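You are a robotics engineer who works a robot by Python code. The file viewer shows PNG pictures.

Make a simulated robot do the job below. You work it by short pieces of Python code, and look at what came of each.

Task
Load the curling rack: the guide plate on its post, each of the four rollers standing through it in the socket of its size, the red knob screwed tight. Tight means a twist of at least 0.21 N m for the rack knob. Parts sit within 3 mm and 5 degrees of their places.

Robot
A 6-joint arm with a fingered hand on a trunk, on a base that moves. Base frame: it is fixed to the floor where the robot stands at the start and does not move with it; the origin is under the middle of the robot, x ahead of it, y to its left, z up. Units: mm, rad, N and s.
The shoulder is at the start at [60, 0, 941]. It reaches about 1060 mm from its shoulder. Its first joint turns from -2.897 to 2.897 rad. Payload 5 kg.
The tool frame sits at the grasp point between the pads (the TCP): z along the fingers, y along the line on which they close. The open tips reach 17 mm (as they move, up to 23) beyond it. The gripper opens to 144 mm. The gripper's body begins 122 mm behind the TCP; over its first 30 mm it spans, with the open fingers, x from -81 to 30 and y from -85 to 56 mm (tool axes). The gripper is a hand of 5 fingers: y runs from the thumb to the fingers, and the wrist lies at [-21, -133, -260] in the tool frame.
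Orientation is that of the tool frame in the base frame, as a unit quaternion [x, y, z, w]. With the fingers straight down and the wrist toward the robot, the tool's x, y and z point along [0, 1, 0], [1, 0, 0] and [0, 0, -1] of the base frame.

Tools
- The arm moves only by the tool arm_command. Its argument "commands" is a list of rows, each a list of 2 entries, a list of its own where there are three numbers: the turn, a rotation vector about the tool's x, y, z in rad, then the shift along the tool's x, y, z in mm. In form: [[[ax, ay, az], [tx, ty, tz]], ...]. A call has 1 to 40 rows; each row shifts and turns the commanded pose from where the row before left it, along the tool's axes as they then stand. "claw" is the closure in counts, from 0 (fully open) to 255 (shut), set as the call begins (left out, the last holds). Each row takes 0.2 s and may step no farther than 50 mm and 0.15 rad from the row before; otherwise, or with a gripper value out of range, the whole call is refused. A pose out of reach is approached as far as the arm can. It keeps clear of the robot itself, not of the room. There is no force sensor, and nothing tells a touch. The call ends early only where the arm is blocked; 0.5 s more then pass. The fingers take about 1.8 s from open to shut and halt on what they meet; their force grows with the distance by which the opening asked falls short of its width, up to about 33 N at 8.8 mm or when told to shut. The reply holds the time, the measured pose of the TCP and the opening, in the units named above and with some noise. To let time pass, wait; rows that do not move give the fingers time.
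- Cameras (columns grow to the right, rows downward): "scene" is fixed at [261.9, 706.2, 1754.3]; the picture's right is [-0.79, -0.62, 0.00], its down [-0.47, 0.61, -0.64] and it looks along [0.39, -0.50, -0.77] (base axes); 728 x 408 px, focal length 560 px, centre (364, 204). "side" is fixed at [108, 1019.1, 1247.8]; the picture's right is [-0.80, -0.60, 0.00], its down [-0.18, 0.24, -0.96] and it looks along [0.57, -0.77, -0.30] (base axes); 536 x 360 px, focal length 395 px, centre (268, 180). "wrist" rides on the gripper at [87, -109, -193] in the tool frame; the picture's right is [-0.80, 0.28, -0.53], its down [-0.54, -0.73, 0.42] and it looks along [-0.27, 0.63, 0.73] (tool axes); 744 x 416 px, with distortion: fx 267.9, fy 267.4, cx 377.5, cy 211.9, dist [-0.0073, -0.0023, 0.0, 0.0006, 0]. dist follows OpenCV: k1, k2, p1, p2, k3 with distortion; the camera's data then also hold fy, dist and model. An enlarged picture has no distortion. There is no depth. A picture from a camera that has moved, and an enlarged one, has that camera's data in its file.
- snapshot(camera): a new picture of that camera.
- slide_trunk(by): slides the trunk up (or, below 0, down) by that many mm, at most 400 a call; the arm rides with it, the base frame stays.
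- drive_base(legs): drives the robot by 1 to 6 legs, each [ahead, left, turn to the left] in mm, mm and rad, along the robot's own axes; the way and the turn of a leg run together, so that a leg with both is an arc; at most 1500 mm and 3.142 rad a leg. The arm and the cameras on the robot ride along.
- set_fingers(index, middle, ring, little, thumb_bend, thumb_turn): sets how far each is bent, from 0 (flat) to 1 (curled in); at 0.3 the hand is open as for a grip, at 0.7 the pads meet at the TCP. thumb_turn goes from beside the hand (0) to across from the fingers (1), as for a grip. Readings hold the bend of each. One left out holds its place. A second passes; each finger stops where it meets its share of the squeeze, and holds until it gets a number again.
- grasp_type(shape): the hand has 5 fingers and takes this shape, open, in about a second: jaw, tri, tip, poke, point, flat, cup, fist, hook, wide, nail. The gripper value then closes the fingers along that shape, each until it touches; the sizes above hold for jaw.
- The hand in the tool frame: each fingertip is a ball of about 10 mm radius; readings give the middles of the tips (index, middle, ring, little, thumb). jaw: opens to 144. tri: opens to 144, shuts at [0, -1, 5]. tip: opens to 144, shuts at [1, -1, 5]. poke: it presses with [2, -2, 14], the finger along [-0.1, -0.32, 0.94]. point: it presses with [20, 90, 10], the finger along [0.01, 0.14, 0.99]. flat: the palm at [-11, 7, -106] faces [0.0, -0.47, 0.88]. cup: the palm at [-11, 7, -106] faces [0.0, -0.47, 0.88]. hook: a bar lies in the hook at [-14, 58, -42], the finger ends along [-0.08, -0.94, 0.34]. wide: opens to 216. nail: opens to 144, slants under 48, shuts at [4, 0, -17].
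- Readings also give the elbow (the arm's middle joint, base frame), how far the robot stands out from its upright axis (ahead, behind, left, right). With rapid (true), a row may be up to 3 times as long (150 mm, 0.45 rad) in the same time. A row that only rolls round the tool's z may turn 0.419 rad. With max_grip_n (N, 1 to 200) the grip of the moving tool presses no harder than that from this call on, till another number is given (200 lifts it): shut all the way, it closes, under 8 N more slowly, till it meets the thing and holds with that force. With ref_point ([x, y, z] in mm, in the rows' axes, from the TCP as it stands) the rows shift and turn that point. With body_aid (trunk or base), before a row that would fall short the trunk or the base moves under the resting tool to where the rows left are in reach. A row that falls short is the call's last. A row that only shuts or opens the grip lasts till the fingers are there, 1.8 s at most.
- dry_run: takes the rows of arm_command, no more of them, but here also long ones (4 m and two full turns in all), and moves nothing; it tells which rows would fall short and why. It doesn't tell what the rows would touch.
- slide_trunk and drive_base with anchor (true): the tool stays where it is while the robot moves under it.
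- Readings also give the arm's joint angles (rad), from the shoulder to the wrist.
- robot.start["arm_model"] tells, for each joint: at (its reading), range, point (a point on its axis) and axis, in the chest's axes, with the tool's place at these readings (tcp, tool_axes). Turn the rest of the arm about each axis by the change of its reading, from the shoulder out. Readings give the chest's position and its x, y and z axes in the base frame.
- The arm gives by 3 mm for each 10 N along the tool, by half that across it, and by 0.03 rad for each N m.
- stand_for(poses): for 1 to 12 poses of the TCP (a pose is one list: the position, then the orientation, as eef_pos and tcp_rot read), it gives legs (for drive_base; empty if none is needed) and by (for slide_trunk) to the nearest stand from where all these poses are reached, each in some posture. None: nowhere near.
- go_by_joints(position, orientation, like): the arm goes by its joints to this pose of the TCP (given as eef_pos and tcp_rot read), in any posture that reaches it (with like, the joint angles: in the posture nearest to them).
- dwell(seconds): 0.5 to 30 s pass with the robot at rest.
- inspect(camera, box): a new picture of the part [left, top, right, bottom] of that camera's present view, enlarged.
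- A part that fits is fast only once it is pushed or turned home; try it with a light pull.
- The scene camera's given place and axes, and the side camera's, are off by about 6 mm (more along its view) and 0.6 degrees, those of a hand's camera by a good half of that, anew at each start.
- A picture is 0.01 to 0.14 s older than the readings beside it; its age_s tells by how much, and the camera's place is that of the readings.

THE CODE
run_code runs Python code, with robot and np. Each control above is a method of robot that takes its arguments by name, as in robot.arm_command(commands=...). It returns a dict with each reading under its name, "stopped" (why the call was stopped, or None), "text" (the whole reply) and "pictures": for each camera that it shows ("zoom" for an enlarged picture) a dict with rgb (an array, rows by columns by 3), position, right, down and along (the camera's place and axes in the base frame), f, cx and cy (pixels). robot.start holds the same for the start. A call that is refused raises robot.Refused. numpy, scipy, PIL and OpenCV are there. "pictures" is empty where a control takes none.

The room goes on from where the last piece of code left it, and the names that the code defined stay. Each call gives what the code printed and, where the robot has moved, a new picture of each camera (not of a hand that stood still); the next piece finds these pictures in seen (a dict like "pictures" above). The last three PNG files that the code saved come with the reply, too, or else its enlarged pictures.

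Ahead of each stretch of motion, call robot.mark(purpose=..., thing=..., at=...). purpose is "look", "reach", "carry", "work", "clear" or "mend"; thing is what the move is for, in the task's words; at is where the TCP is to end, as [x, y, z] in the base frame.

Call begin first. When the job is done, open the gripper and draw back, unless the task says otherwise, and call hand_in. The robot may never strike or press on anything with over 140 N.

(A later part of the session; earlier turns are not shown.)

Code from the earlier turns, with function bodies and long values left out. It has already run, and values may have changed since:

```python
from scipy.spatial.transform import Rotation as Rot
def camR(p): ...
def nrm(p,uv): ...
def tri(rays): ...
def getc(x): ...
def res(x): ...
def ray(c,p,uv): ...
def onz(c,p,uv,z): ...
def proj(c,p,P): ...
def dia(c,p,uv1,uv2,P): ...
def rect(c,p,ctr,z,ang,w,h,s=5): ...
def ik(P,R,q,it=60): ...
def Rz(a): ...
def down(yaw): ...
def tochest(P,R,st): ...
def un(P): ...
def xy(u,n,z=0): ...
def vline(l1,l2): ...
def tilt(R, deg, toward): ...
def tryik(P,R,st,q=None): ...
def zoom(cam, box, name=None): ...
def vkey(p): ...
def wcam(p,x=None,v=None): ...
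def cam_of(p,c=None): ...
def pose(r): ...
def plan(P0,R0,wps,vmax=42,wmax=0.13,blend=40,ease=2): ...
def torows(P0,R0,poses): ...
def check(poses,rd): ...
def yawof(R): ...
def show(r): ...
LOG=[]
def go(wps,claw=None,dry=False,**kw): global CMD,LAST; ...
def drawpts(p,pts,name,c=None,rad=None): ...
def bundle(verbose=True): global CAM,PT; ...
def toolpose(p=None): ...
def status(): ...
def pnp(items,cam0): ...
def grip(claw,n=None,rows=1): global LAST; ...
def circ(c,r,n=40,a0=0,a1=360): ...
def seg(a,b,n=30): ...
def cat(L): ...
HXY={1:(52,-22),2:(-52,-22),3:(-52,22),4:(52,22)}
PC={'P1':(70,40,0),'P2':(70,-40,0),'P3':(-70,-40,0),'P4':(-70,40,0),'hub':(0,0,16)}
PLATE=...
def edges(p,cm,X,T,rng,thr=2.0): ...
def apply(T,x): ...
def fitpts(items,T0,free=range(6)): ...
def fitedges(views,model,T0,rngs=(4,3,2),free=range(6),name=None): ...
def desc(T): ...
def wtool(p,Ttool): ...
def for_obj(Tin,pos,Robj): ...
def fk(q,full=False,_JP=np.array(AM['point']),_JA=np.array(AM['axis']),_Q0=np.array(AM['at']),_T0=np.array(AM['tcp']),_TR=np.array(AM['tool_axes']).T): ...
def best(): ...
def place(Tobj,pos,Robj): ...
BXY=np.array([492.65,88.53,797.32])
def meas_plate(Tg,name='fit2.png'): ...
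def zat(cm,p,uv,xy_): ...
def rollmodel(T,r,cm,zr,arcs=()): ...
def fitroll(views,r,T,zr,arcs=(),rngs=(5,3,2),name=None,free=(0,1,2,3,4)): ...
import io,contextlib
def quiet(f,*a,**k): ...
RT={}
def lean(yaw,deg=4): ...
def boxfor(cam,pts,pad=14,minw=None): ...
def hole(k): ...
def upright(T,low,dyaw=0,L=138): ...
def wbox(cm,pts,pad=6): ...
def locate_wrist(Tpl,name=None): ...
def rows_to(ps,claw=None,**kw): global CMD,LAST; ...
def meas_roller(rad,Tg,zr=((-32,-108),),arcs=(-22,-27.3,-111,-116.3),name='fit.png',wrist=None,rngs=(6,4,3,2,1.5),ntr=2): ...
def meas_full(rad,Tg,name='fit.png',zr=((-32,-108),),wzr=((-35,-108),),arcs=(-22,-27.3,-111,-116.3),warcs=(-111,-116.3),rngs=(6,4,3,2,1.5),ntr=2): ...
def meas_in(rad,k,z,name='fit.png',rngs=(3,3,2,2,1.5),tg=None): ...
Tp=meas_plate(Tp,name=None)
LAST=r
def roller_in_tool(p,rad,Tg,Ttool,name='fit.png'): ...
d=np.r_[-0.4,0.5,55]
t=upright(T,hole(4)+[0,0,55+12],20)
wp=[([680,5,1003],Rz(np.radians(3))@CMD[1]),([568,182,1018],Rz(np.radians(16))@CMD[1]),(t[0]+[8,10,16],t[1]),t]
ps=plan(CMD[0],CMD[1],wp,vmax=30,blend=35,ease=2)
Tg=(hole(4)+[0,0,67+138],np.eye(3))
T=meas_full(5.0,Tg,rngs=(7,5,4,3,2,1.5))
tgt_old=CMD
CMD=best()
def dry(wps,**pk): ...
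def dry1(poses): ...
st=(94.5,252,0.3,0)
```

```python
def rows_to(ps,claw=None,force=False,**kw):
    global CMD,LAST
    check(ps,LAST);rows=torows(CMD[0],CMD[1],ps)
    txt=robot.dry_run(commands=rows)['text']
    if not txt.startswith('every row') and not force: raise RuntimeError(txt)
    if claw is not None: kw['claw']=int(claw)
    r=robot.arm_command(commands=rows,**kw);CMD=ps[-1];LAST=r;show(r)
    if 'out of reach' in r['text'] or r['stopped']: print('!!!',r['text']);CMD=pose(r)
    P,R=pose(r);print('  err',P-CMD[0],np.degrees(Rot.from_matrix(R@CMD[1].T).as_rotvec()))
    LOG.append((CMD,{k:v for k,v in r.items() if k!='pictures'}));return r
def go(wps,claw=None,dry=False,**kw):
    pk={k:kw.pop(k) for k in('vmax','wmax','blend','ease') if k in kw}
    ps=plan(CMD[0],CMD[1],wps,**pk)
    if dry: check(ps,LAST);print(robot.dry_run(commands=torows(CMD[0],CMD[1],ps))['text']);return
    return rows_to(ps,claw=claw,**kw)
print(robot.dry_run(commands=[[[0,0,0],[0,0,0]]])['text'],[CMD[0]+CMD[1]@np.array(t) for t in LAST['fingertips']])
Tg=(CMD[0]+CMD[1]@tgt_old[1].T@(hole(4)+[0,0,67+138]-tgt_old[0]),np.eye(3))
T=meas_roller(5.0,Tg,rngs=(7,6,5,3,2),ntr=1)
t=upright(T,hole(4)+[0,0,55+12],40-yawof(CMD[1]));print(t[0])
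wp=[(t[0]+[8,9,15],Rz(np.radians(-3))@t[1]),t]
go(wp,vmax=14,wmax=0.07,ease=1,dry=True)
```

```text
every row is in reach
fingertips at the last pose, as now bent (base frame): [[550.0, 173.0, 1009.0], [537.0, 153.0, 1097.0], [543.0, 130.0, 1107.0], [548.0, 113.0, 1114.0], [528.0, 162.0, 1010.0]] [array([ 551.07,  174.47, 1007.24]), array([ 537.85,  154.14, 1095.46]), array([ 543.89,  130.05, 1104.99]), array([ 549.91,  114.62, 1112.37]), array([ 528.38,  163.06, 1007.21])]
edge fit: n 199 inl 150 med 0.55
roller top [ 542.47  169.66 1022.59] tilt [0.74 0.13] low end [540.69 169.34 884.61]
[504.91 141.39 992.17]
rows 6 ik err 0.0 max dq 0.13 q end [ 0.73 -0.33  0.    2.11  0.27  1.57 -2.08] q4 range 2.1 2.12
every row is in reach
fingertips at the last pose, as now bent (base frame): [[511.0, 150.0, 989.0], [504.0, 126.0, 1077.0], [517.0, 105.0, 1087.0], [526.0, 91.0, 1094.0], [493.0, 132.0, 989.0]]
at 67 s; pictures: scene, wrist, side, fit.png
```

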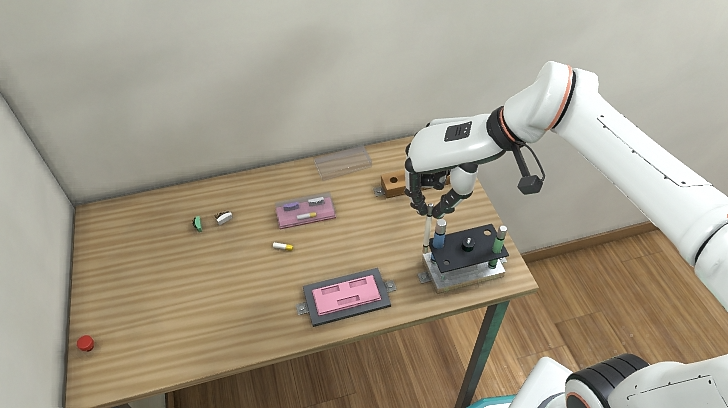

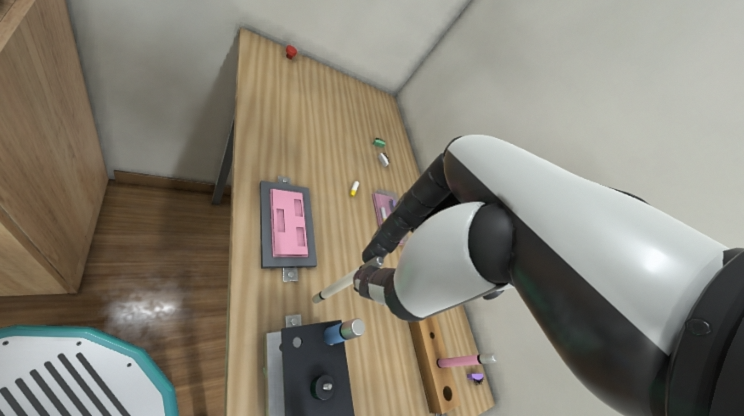

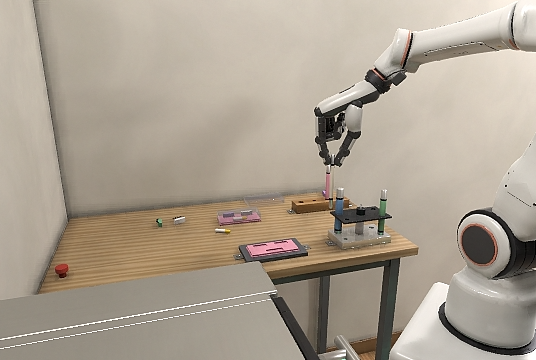

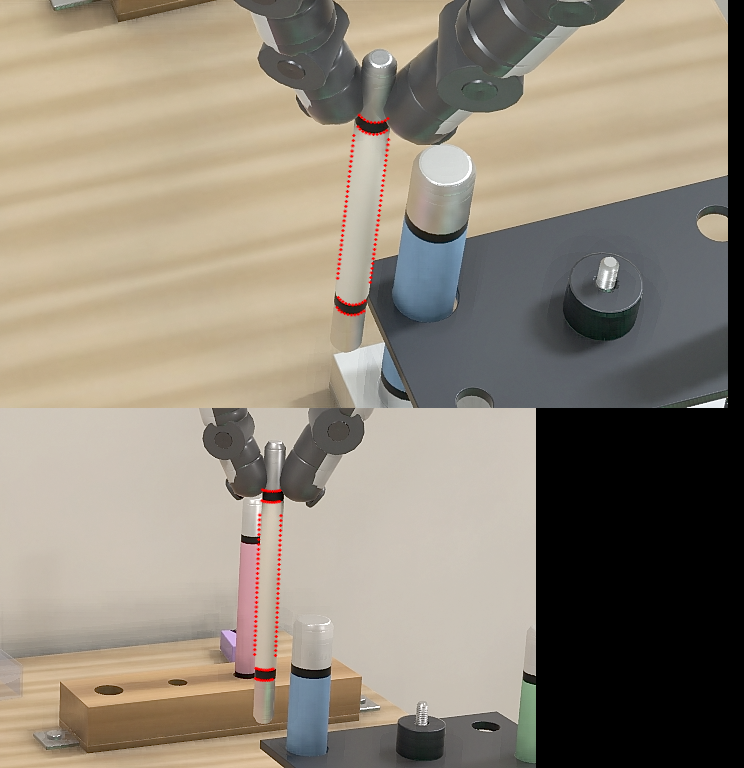

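```python
r=go(wp,vmax=14,wmax=0.07,ease=1)
Tg=(hole(4)+[0,0,67+138],np.eye(3))
T=meas_full(5.0,Tg,rngs=(7,5,4,3,2,1.5))
print('plate hole',Tp[0]+Tp[1]@np.r_[HXY[4],0],'socket',hole(4))
```

```text
rows 6 ik err 0.0 max dq 0.13 q end [ 0.73 -0.33  0.    2.11  0.27  1.57 -2.08] q4 range 2.1 2.12
t 69.1 stopped None P [505.7 141.8 994.2] yaw 40.08 z [0.0687, 0.0386, -0.9969] w 4.4 q [0.731, -0.335, 0.0, 2.108, 0.278, 1.576, -2.079]
  tips [[2.6, 11.2, 5.9], [-11.5, -3.5, -83.3], [-36.1, -6.7, -92.9], [-52.7, -6.7, -100.2], [0.9, -14.1, 4.4]] bend [0.68, 1.0, 1.0, 1.0, 0.68, 1.0]
  err [0.79 0.41 2.03] [-0.12 -0.4   0.04]
sources [505.7 141.8 994.2] [504.97 142.21 995.53] [505.44 141.78 994.34]
edge fit: n 131 inl 109 med 0.16
wrist shift at plate [ 3.02 -0.51 -6.12] [ 0.   -0.   -0.05]
edge fit: n 256 inl 172 med 0.55
roller top [ 505.09  142.59 1003.54] tilt [-0.44 -0.08] low end [506.14 142.78 865.55]
plate hole [505.25 143.22 852.6 ] socket [505.18 143.59 797.32]
at 69 s; pictures: scene, wrist, side, fit2.png, fit.png
```

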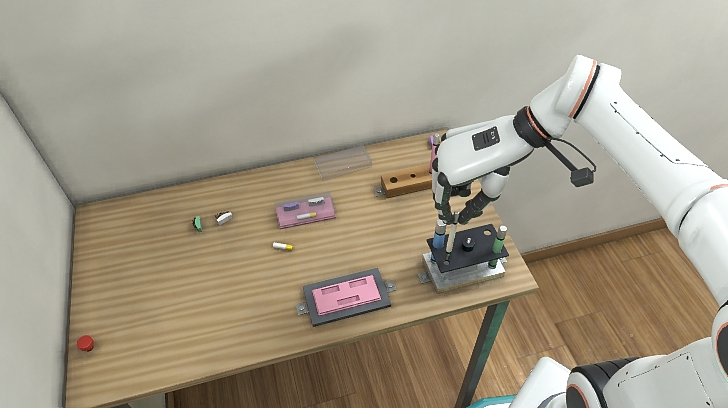

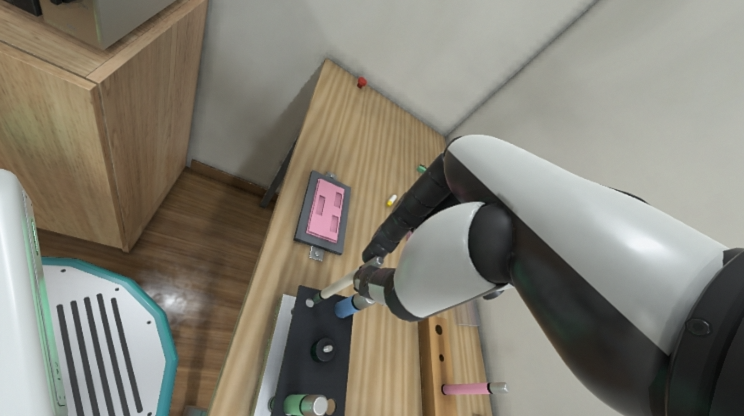

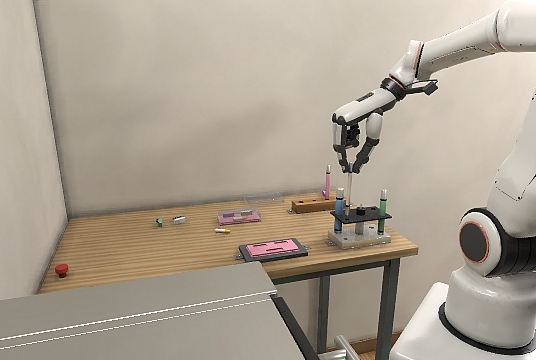

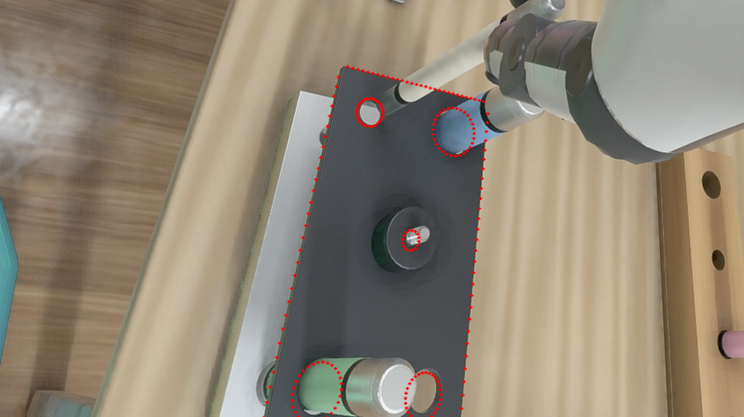

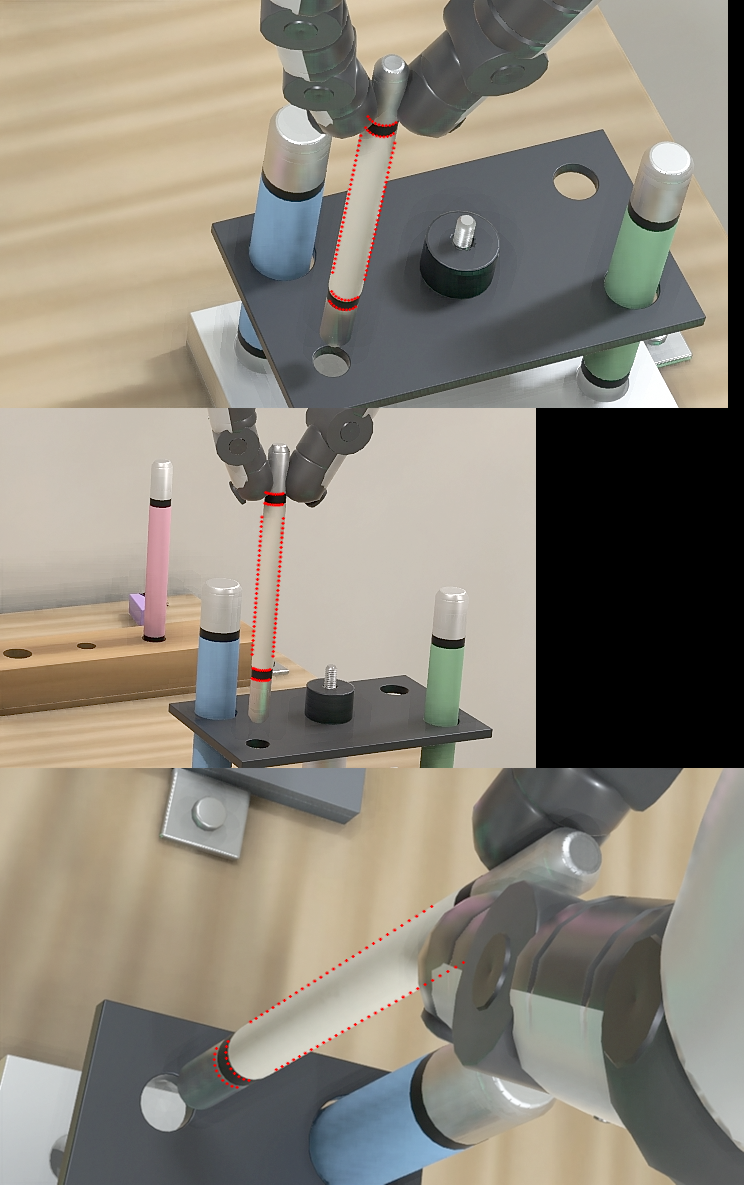

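```python
def locate_wrist(Tpl,name=None):
    with contextlib.redirect_stdout(io.StringIO()): Tt=best()
    cw=wtool(None,Tt)
    pts=[Tpl[0]+Tpl[1]@np.array(PC[n]) for n in('P1','P2','P3','P4')]
    p=zoom('wrist',wbox(cw,pts))
    T=quiet(fitedges,[(p,cw)],PLATE,Tpl,rngs=(7,5,3,2,1.5),free=(0,1,5),name=name)
    dR=Tpl[1]@T[1].T;cw2=(Tpl[0]+dR@(cw[0]-T[0]),dR@cw[1]);print('wrist shift at plate',Tpl[0]-T[0],np.degrees(Rot.from_matrix(dR).as_rotvec()))
    return cw2
T1=meas_roller(5.0,T,rngs=(3,3,2,1.5),name=None)
T=meas_full(5.0,T,rngs=(4,4,3,2,1.5))
```

```text
edge fit: n 192 inl 148 med 0.51
roller top [ 505.01  142.78 1003.81] tilt [-0.35 -0.27] low end [505.85 143.44 865.82]
edge fit: n 157 inl 127 med 0.36
wrist shift at plate [-1.04 -0.35  0.  ] [0.   0.   0.05]
edge fit: n 228 inl 193 med 0.42
roller top [ 505.22  142.66 1003.61] tilt [-0.21 -0.2 ] low end [505.72 143.15 865.61]
at 69 s; pictures: fit2.png, fit.png
```

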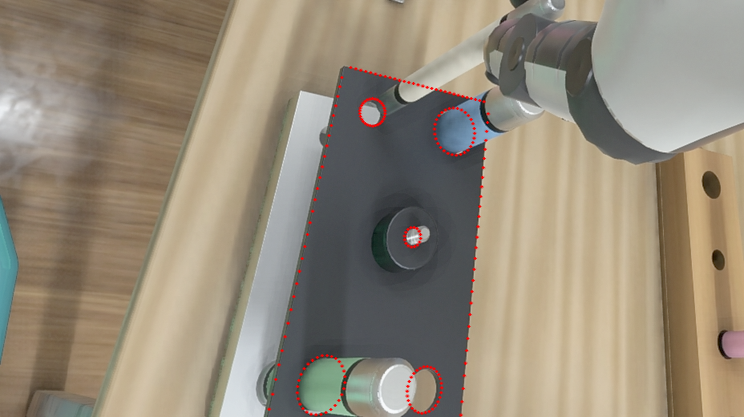

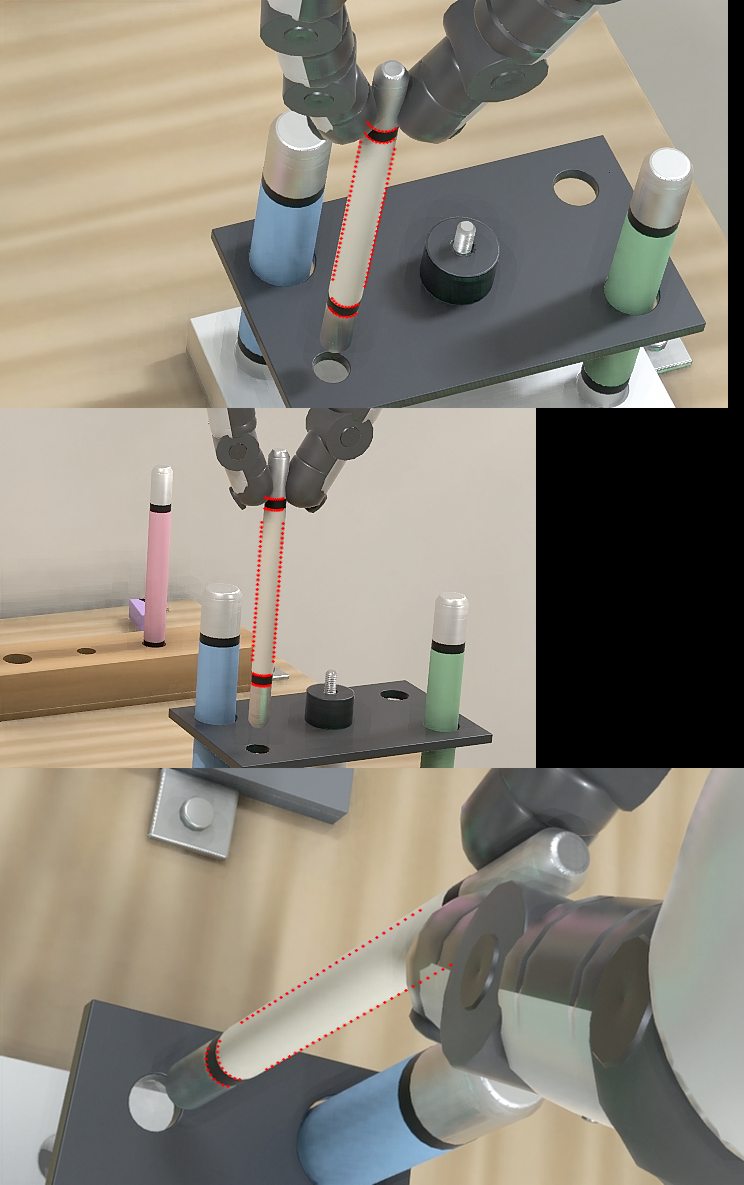

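```python
tx=np.array([505.15,143.45,0])
r=rows_to([upright(T,tx+[0,0,z]) for z in(862,858,854,850,844,834,822,812,805,802)])
Tp=meas_plate(Tp,name=None)
T=meas_full(5.0,(tx+[0,0,939.3],np.eye(3)),zr=((-32,-80),(-104,-134)),wzr=((-6,-20),(-30,-80)),warcs=(),rngs=(5,3,2,2,1.5))
print('plate hole',Tp[0]+Tp[1]@np.r_[HXY[4],0],'socket',hole(4))
```

```text
rows 10 ik err 0.05 max dq 0.03 q end [ 0.72 -0.3   0.    2.24  0.36  1.42 -2.13] q4 range 2.12 2.24
t 71.4 stopped None P [504.7 141.6 931.5] yaw 39.96 z [0.0579, 0.0391, -0.9976] w 4.3 q [0.728, -0.298, 0.0, 2.231, 0.36, 1.426, -2.129]
  tips [[2.6, 11.2, 5.9], [-11.5, -3.5, -83.3], [-36.1, -6.7, -92.9], [-52.7, -6.7, -100.2], [0.9, -14.1, 4.4]] bend [0.68, 1.0, 1.0, 1.0, 0.68, 1.0]
  err [-0.1  -0.54  2.93] [ 0.12  0.   -0.05]
edge fit: n 425 inl 368 med 0.38
fixed pos [492.56  88.11 852.52] yaw 54.67 tilt(x,y deg) [ 0.05 -0.12] rel [-0.02 -0.42 55.2 ]
edge fit: n 141 inl 121 med 0.33
wrist shift at plate [-1.01 -1.12  0.  ] [ 0.   -0.   -0.14]
edge fit: n 204 inl 163 med 0.47
roller top [503.67 142.2  940.84] tilt [-0.15 -0.59] low end [504.04 143.62 802.85]
plate hole [504.68 143.25 852.62] socket [505.18 143.59 797.32]
at 71 s; pictures: scene, wrist, side, fit2.png, fit.png
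```

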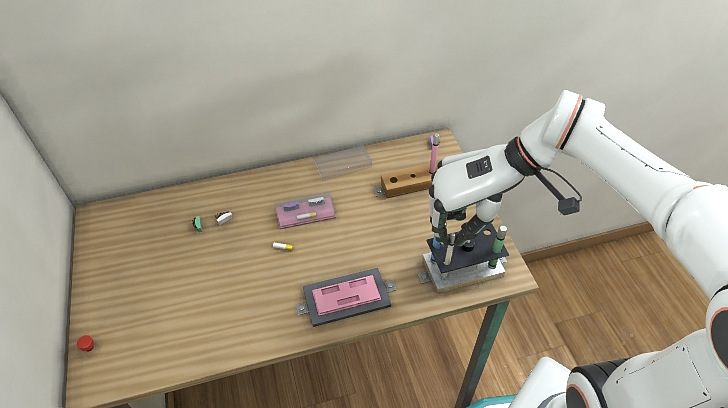

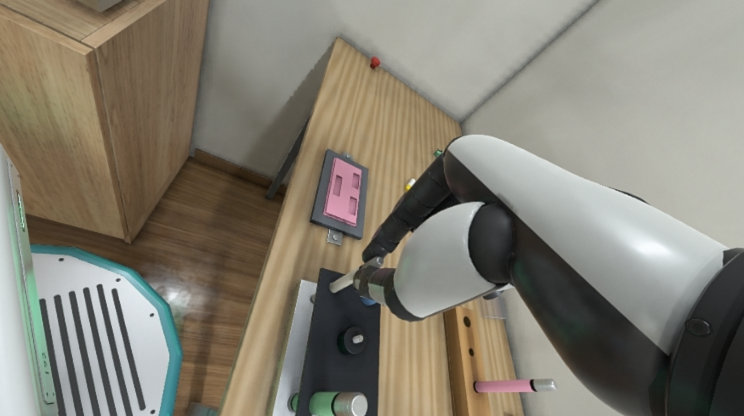

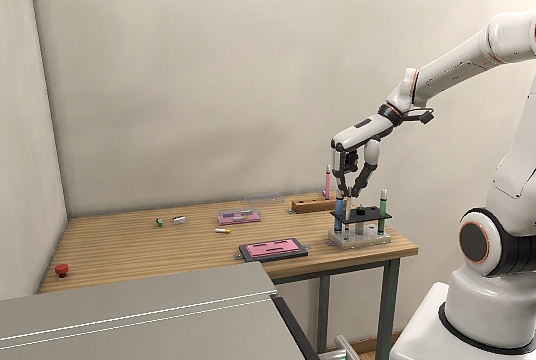

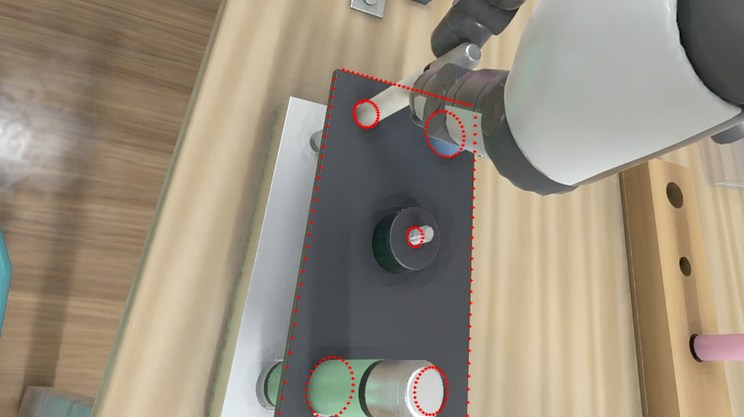

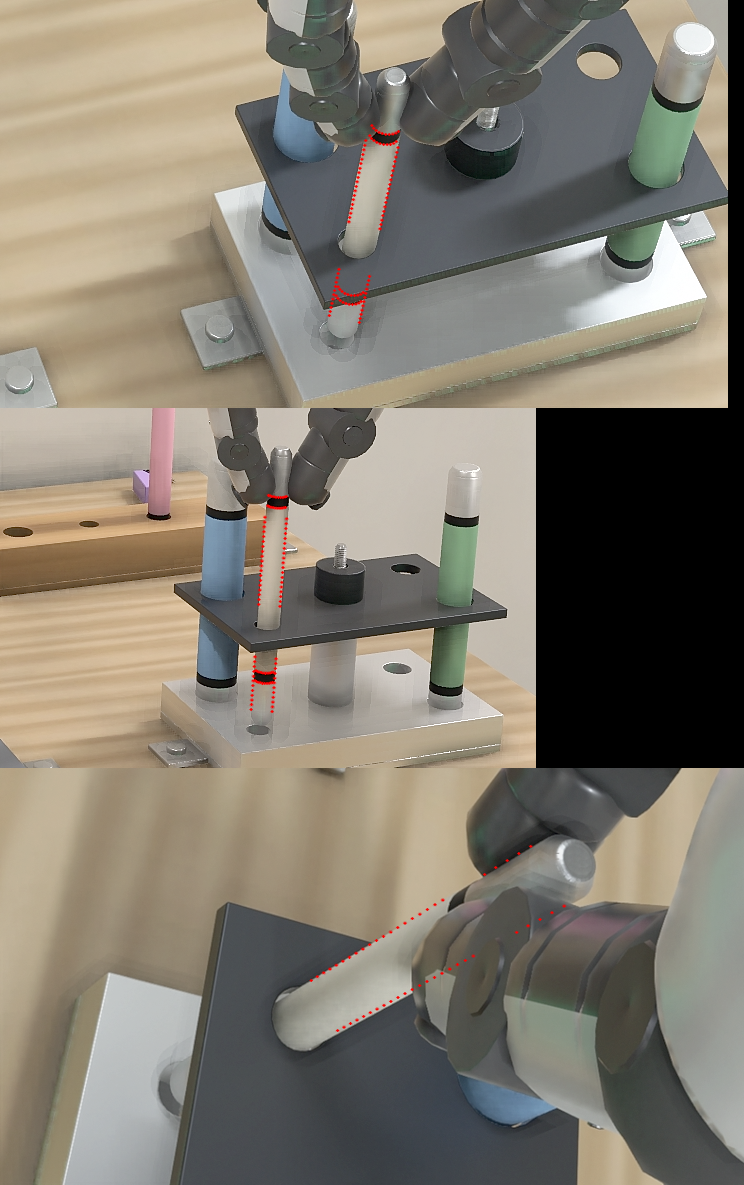

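```python
lo=T[0]+T[1]@[0,0,-138];d=np.r_[505.3,143.8]-lo[:2];print(d)
r=rows_to([(CMD[0]+np.r_[d*f,z-lo[2]],CMD[1]) for f,z in((0.7,801),(1,798.5),(1,795),(1,791),(1,787),(1,784),(1,782.5))])
T=meas_in(5.0,4,920.8)
```

```text
[1.26 0.18]
rows 7 ik err 0.03 max dq 0.02 q end [ 0.72 -0.28  0.    2.27  0.4   1.37 -2.15] q4 range 2.24 2.27
t 73.2 stopped None P [504.4 142.3 910.6] yaw 39.96 z [0.0597, 0.0382, -0.9975] w 4.3 q [0.723, -0.279, 0.0, 2.265, 0.396, 1.372, -2.149]
  tips [[2.6, 11.2, 5.9], [-11.5, -3.5, -83.3], [-36.1, -6.7, -92.9], [-52.7, -6.7, -100.2], [0.9, -14.1, 4.4]] bend [0.68, 1.0, 1.0, 1.0, 0.68, 1.0]
  err [-1.67 -0.02  2.38] [ 0.07 -0.1  -0.05]
edge fit: n 162 inl 145 med 0.43
roller top [505.34 142.52 920.82] tilt [ 0.07 -0.27] low end [505.18 143.16 782.82]
at 73 s; pictures: scene, wrist, side, fit.png
```

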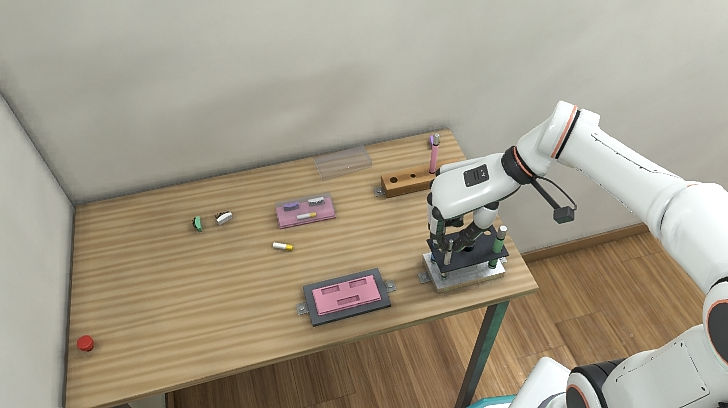

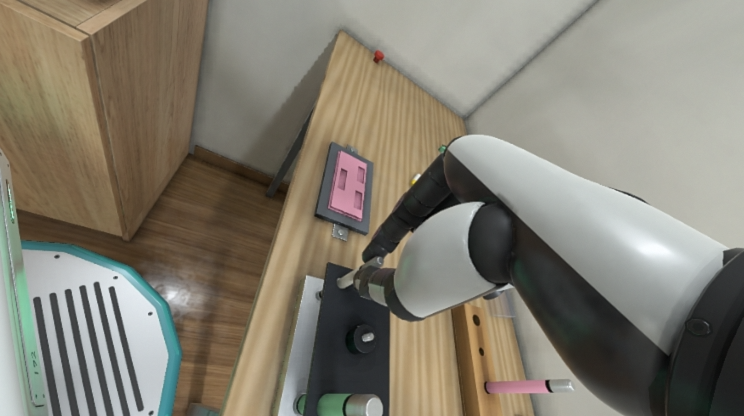

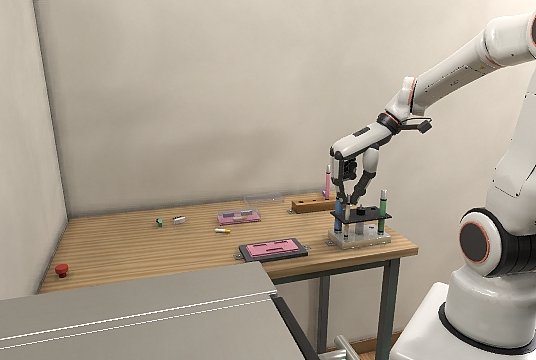

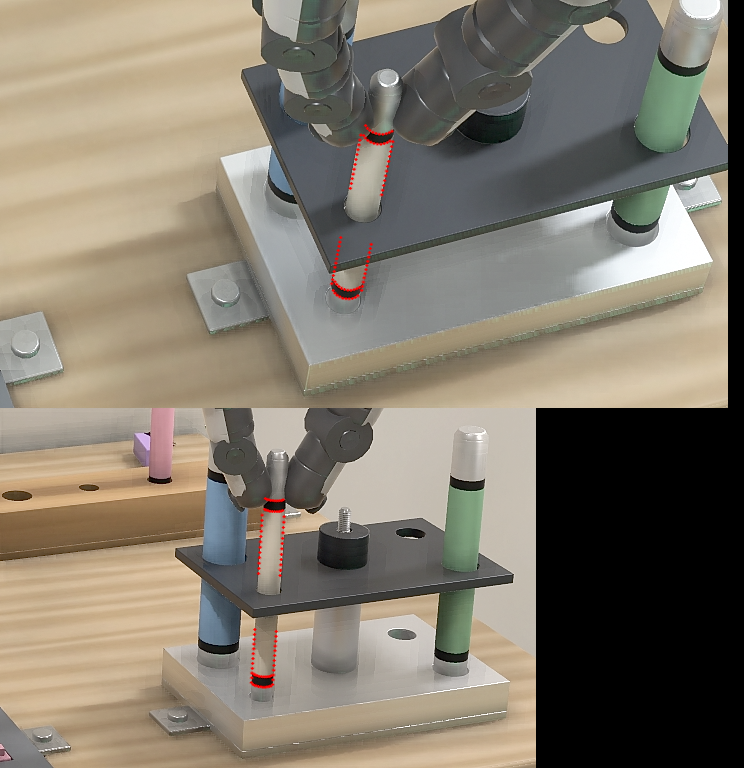

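```python
robot.mark(purpose='clear',thing='white roller',at=(CMD[0]+[0,0,55]).round(1).tolist())
grip(198)
T=meas_in(5.0,4,920.8,name=None)
CMD=best()
Rg=lean(18,3.5);Pg=np.r_[RT['pink'][0][:2],909.5]-Rg@[1.0,0.3,4.5]
wp=[(CMD[0]+[0,0,60],CMD[1]),([590,35,985],lean(30)),(Pg+[0,0,60],Rg),(Pg,Rg)]
robot.mark(purpose='reach',thing='pink roller',at=Pg.round(1).tolist())
r=go(wp,vmax=34,blend=20,ease=3)
CM=best()
w8=zoom('wrist',[300,215,424,325],'w8.png');sc8=zoom('scene',[375,108,496,186],'sc8.png');s8=zoom('side',[283,145,373,205],'s8.png')
tips=[CM[0]+CM[1]@np.array(t) for t in np.array(LAST['fingertips'])[[0,4]]]
drawpts(sc8,tips,'sc8.png',rad=9);drawpts(s8,tips,'s8.png',rad=9)
T=roller_in_tool(w8,6.45,RT['pink'],CM,name='w8.png')
```

```text
t 74.9 stopped None P [505.7 142.2 910.1] yaw 40.07 z [0.0589, 0.0365, -0.9976] w 30.7 q [0.723, -0.278, 0.0, 2.267, 0.396, 1.37, -2.149]
  tips [[0.5, 26.4, 5.8], [-12.7, -5.8, -70.0], [-34.9, -9.6, -80.2], [-52.2, -11.1, -89.0], [-0.3, -27.0, 3.5]] bend [0.6, 0.94, 0.96, 0.97, 0.61, 1.0]
edge fit: n 162 inl 138 med 0.42
roller top [505.74 143.01 920.86] tilt [ 0.24 -0.09] low end [505.17 143.23 782.86]
sources [505.7 142.2 910.1] [505.15 141.16 910.63] [505.67 141.45 909.82]
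rows 15 ik err 0.0 max dq 0.09 q end [ 0.78  0.33  0.    1.57  0.42  1.2  -1.77] q4 range 1.49 2.25
t 79.0 stopped None P [680.2 -74.8 913.3] yaw 18.23 z [0.0608, 0.0226, -0.9979] w 30.7 q [0.782, 0.333, 0.0, 1.573, 0.426, 1.197, -1.772]
  tips [[0.5, 26.4, 5.8], [-11.8, -6.0, -67.4], [-34.4, -9.7, -77.2], [-52.1, -12.2, -88.2], [-0.3, -27.0, 3.5]] bend [0.6, 0.93, 0.95, 0.96, 0.61, 1.0]
  err [ 1.39  0.38 -0.67] [ 0.2  -0.16  0.24]
sources [680.2 -74.8 913.3] [679.43 -73.08 913.31] [680.33 -73.71 911.34]
edge fit: n 89 inl 77 med 0.19
raw [673.96 -71.58 929.35] grip point in tool [ 0.66 -0.3   3.52] by readings [ 0.11 -1.1   3.46]
at 79 s; pictures: scene, wrist, side, sc8.png, s8.png, w8.png
```

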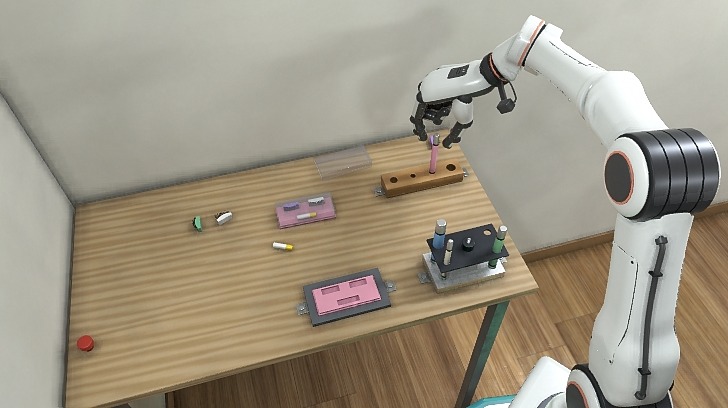

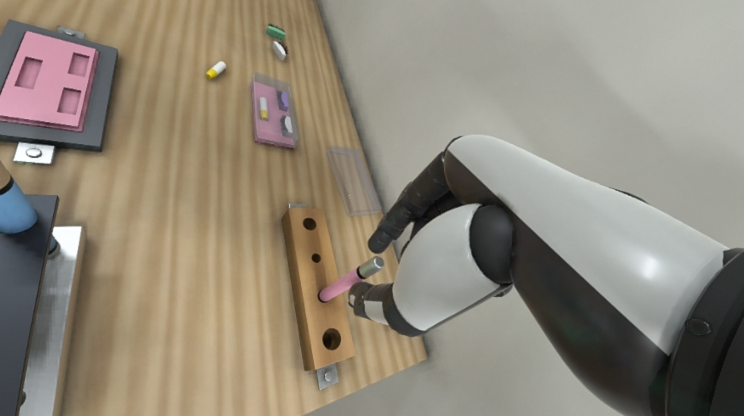

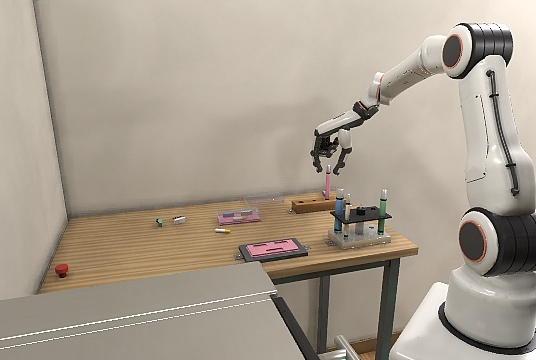

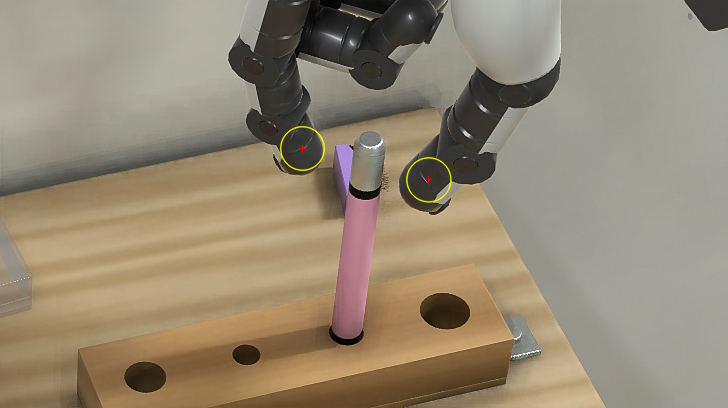

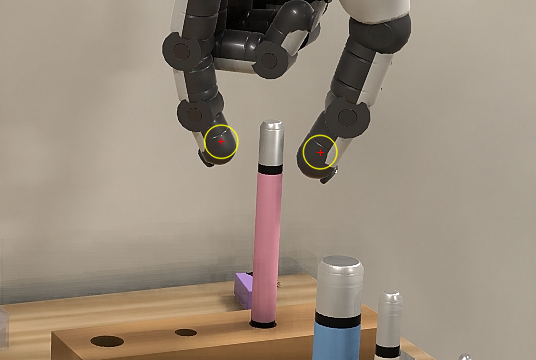

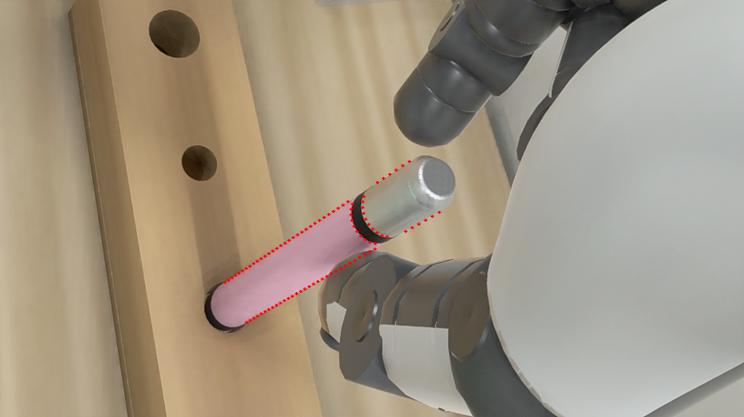

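```python
grip(255,15)
T=meas_roller(6.5,RT['pink'],arcs=(-22,-27.3,-111),rngs=(4,3,2,2,1.5),name=None)
if LAST['grip_width']>4 and np.abs(np.degrees(T[1][:2,2])).max()<2:
    robot.mark(purpose='carry',thing='pink roller',at=(hole(2)+[0,0,114]).round(1).tolist())
    d=np.r_[(RT['pink'][0]-T[0])[:2]*0.6,55]
    r=go([(CMD[0]+d,CMD[1])],vmax=16,ease=2)
    T=meas_roller(6.5,(T[0]+d,T[1]),rngs=(6,8,5,3,2),ntr=1)
```

```text
t 80.3 stopped None P [680.2 -74.8 913.1] yaw 18.22 z [0.0587, 0.0266, -0.9979] w 6.6 q [0.782, 0.333, 0.0, 1.573, 0.426, 1.197, -1.772]
  tips [[1.9, 11.1, 6.4], [-12.2, -6.2, -70.5], [-35.1, -9.8, -81.3], [-50.6, -11.3, -91.6], [0.2, -16.5, 3.0]] bend [0.68, 0.95, 0.97, 0.98, 0.67, 1.0]
edge fit: n 180 inl 127 med 0.44
roller top [679.15 -74.37 921.96] tilt [-0.12 -0.42] low end [679.44 -73.35 783.97]
rows 6 ik err 0.03 max dq 0.03 q end [ 0.78  0.3   0.    1.47  0.33  1.31 -1.71] q4 range 1.47 1.56
t 81.9 stopped None P [677.6 -75.1 967.8] yaw 18.16 z [0.0597, 0.021, -0.998] w 5.1 q [0.784, 0.302, 0.0, 1.48, 0.342, 1.311, -1.717]
  tips [[1.9, 11.1, 6.4], [-12.2, -3.3, -84.0], [-36.1, -6.3, -93.5], [-52.2, -7.9, -99.7], [0.2, -16.5, 3.0]] bend [0.68, 1.0, 1.0, 1.0, 0.67, 1.0]
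  err [-1.15 -0.11 -1.17] [ 0.11 -0.1   0.17]
edge fit: n 200 inl 166 med 0.47
roller top [678.08 -74.53 977.05] tilt [0.54 0.16] low end [676.77 -74.91 839.06]
at 82 s; pictures: scene, wrist, side, fit.png
```

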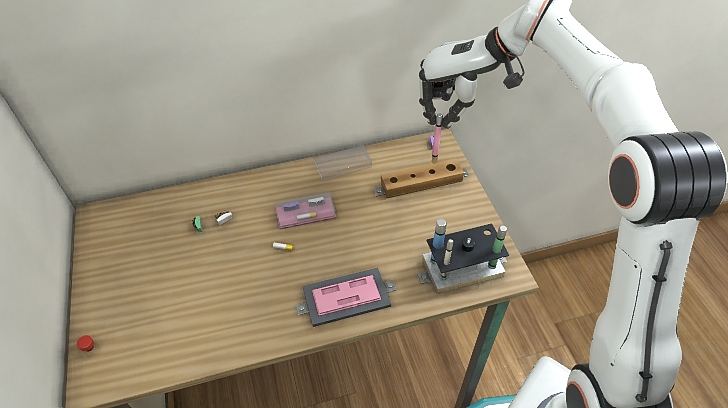

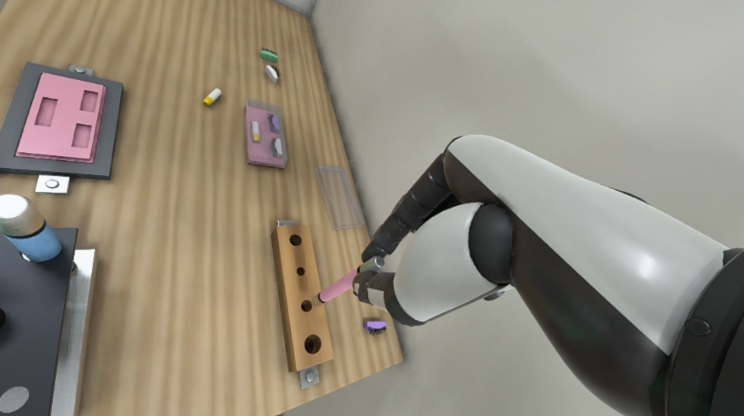

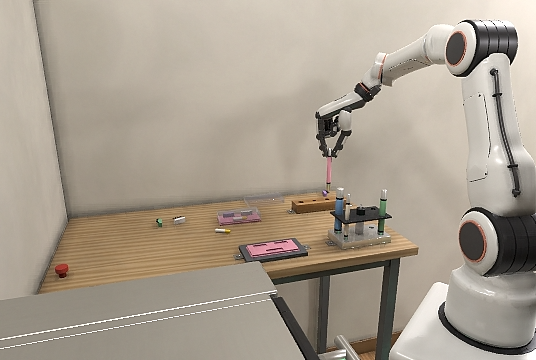

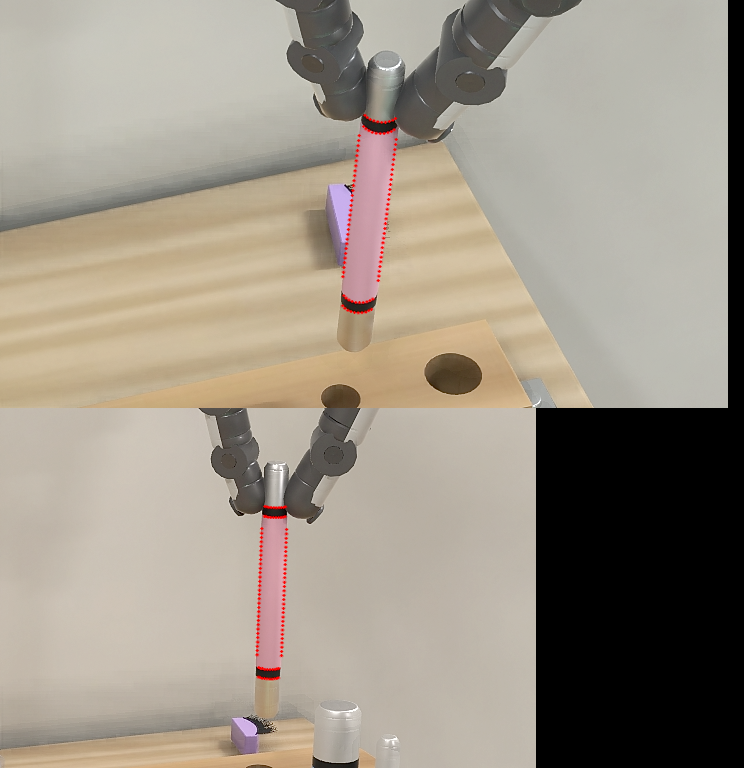

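```python
t=upright(T,hole(2)+[0,0,55+12],8);print(t[0])
wp=[(t[0]+[32,-18,20],t[1]),t]
r=go(wp,vmax=30,blend=30,ease=2)
Tg=(hole(2)+[0,0,67+138],np.eye(3))
T=meas_full(6.5,Tg,rngs=(7,5,4,3,2,1.5))
Tp=meas_plate(Tp,name=None)
print('plate hole',Tp[0]+Tp[1]@np.r_[HXY[2],0],'socket',hole(2))
```

```text
[480.93  33.14 994.25]
rows 10 ik err 0.0 max dq 0.07 q end [ 0.98 -0.24  0.    2.02  0.27  1.58 -2.09] q4 range 1.5 2.02
t 84.9 stopped None P [482.2  32.1 994.2] yaw 26.07 z [0.0582, 0.0367, -0.9976] w 5.0 q [0.981, -0.229, 0.0, 2.018, 0.267, 1.585, -2.084]
  tips [[1.9, 11.1, 6.4], [-12.2, -3.3, -84.0], [-34.9, -5.8, -93.6], [-52.2, -7.9, -99.7], [0.2, -16.5, 3.0]] bend [0.68, 1.0, 1.0, 1.0, 0.67, 1.0]
  err [ 1.27 -1.04 -0.05] [0.33 0.32 0.1 ]
edge fit: n 195 inl 152 med 0.52
wrist shift at plate [-0.51 -0.83  0.  ] [ 0.   -0.    0.12]
edge fit: n 250 inl 219 med 0.38
roller top [ 480.83   32.1  1003.89] tilt [ 0.13 -0.1 ] low end [480.51  32.35 865.89]
edge fit: n 424 inl 374 med 0.37
fixed pos [492.55  88.06 852.49] yaw 54.50 tilt(x,y deg) [ 0.06 -0.12] rel [-0.04 -0.47 55.18]
plate hole [480.26  32.95 852.39] socket [480.12  33.47 797.32]
at 85 s; pictures: scene, wrist, side, fit2.png, fit.png
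```

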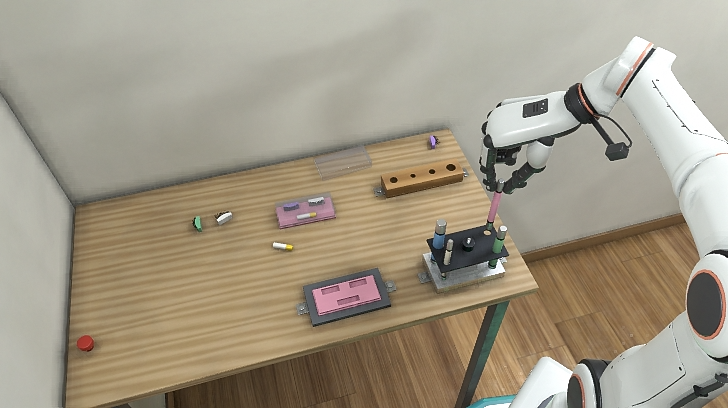

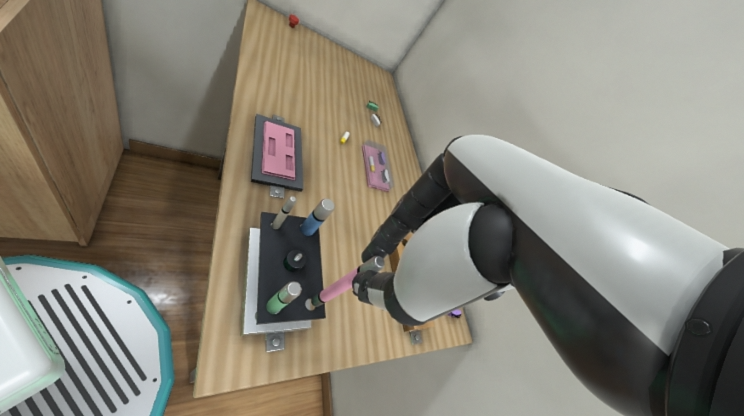

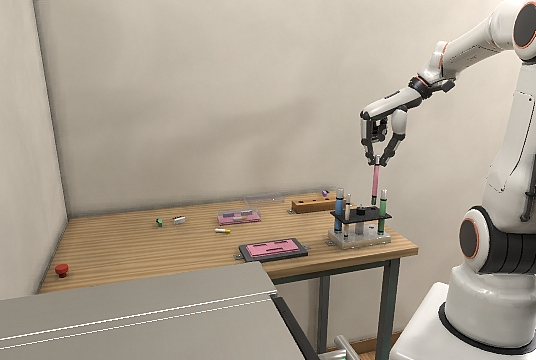

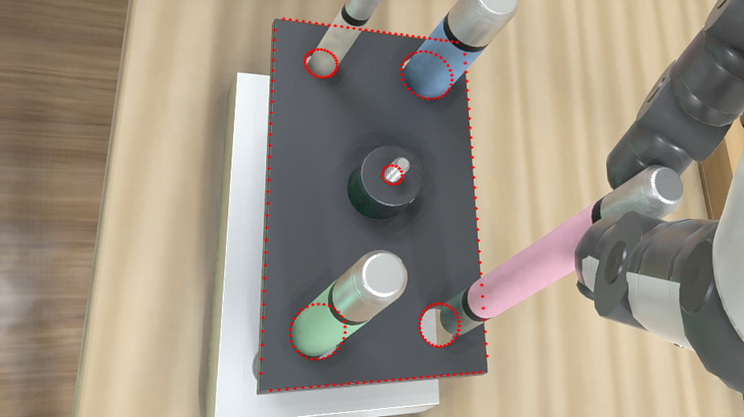

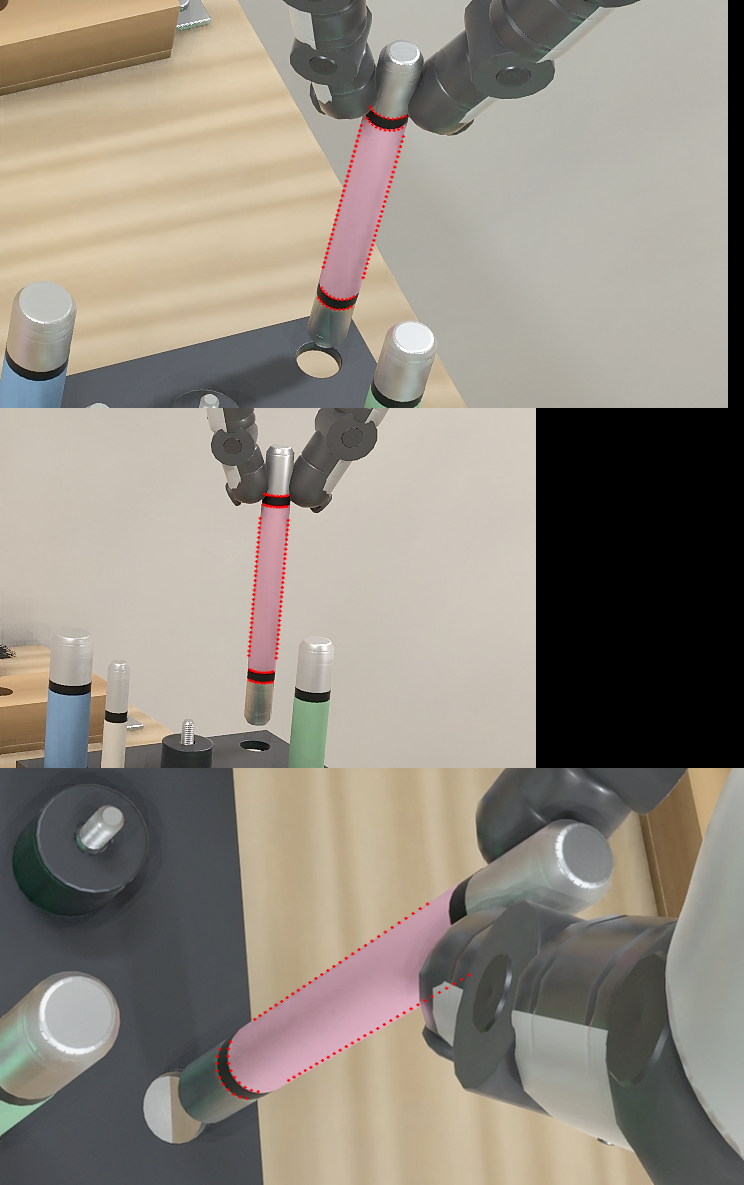

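```python
tx=np.array([480.25,33.2,0])
r=rows_to([upright(T,tx+[0,0,z]) for z in(862,858,854,850,844,834,822,812,805,802)])
T=meas_full(6.5,(tx+[0,0,939.6],np.eye(3)),zr=((-32,-80),(-104,-134)),wzr=((-6,-20),(-30,-80)),warcs=(),rngs=(5,3,2,2,1.5))
print('socket',hole(2))
```

```text
rows 10 ik err 0.05 max dq 0.03 q end [ 0.98 -0.21  0.    2.16  0.36  1.43 -2.15] q4 range 2.04 2.16
t 87.3 stopped None P [481.4  34.9 928.5] yaw 26.09 z [0.0667, 0.0314, -0.9973] w 5.0 q [0.981, -0.204, 0.0, 2.155, 0.367, 1.426, -2.147]
  tips [[1.9, 11.1, 6.4], [-12.2, -3.3, -84.0], [-34.9, -5.8, -93.6], [-52.2, -7.9, -99.7], [0.2, -16.5, 3.0]] bend [0.68, 1.0, 1.0, 1.0, 0.67, 1.0]
  err [ 1.03  0.68 -1.86] [ 0.14 -0.03  0.08]
edge fit: n 196 inl 162 med 0.37
wrist shift at plate [-1.58 -1.03  0.  ] [-0.    0.   -0.06]
edge fit: n 159 inl 141 med 0.48
roller top [479.37  33.21 937.33] tilt [-0.42 -0.21] low end [480.37  33.71 799.34]
socket [480.12  33.47 797.32]
at 87 s; pictures: scene, wrist, side, fit2.png, fit.png
```

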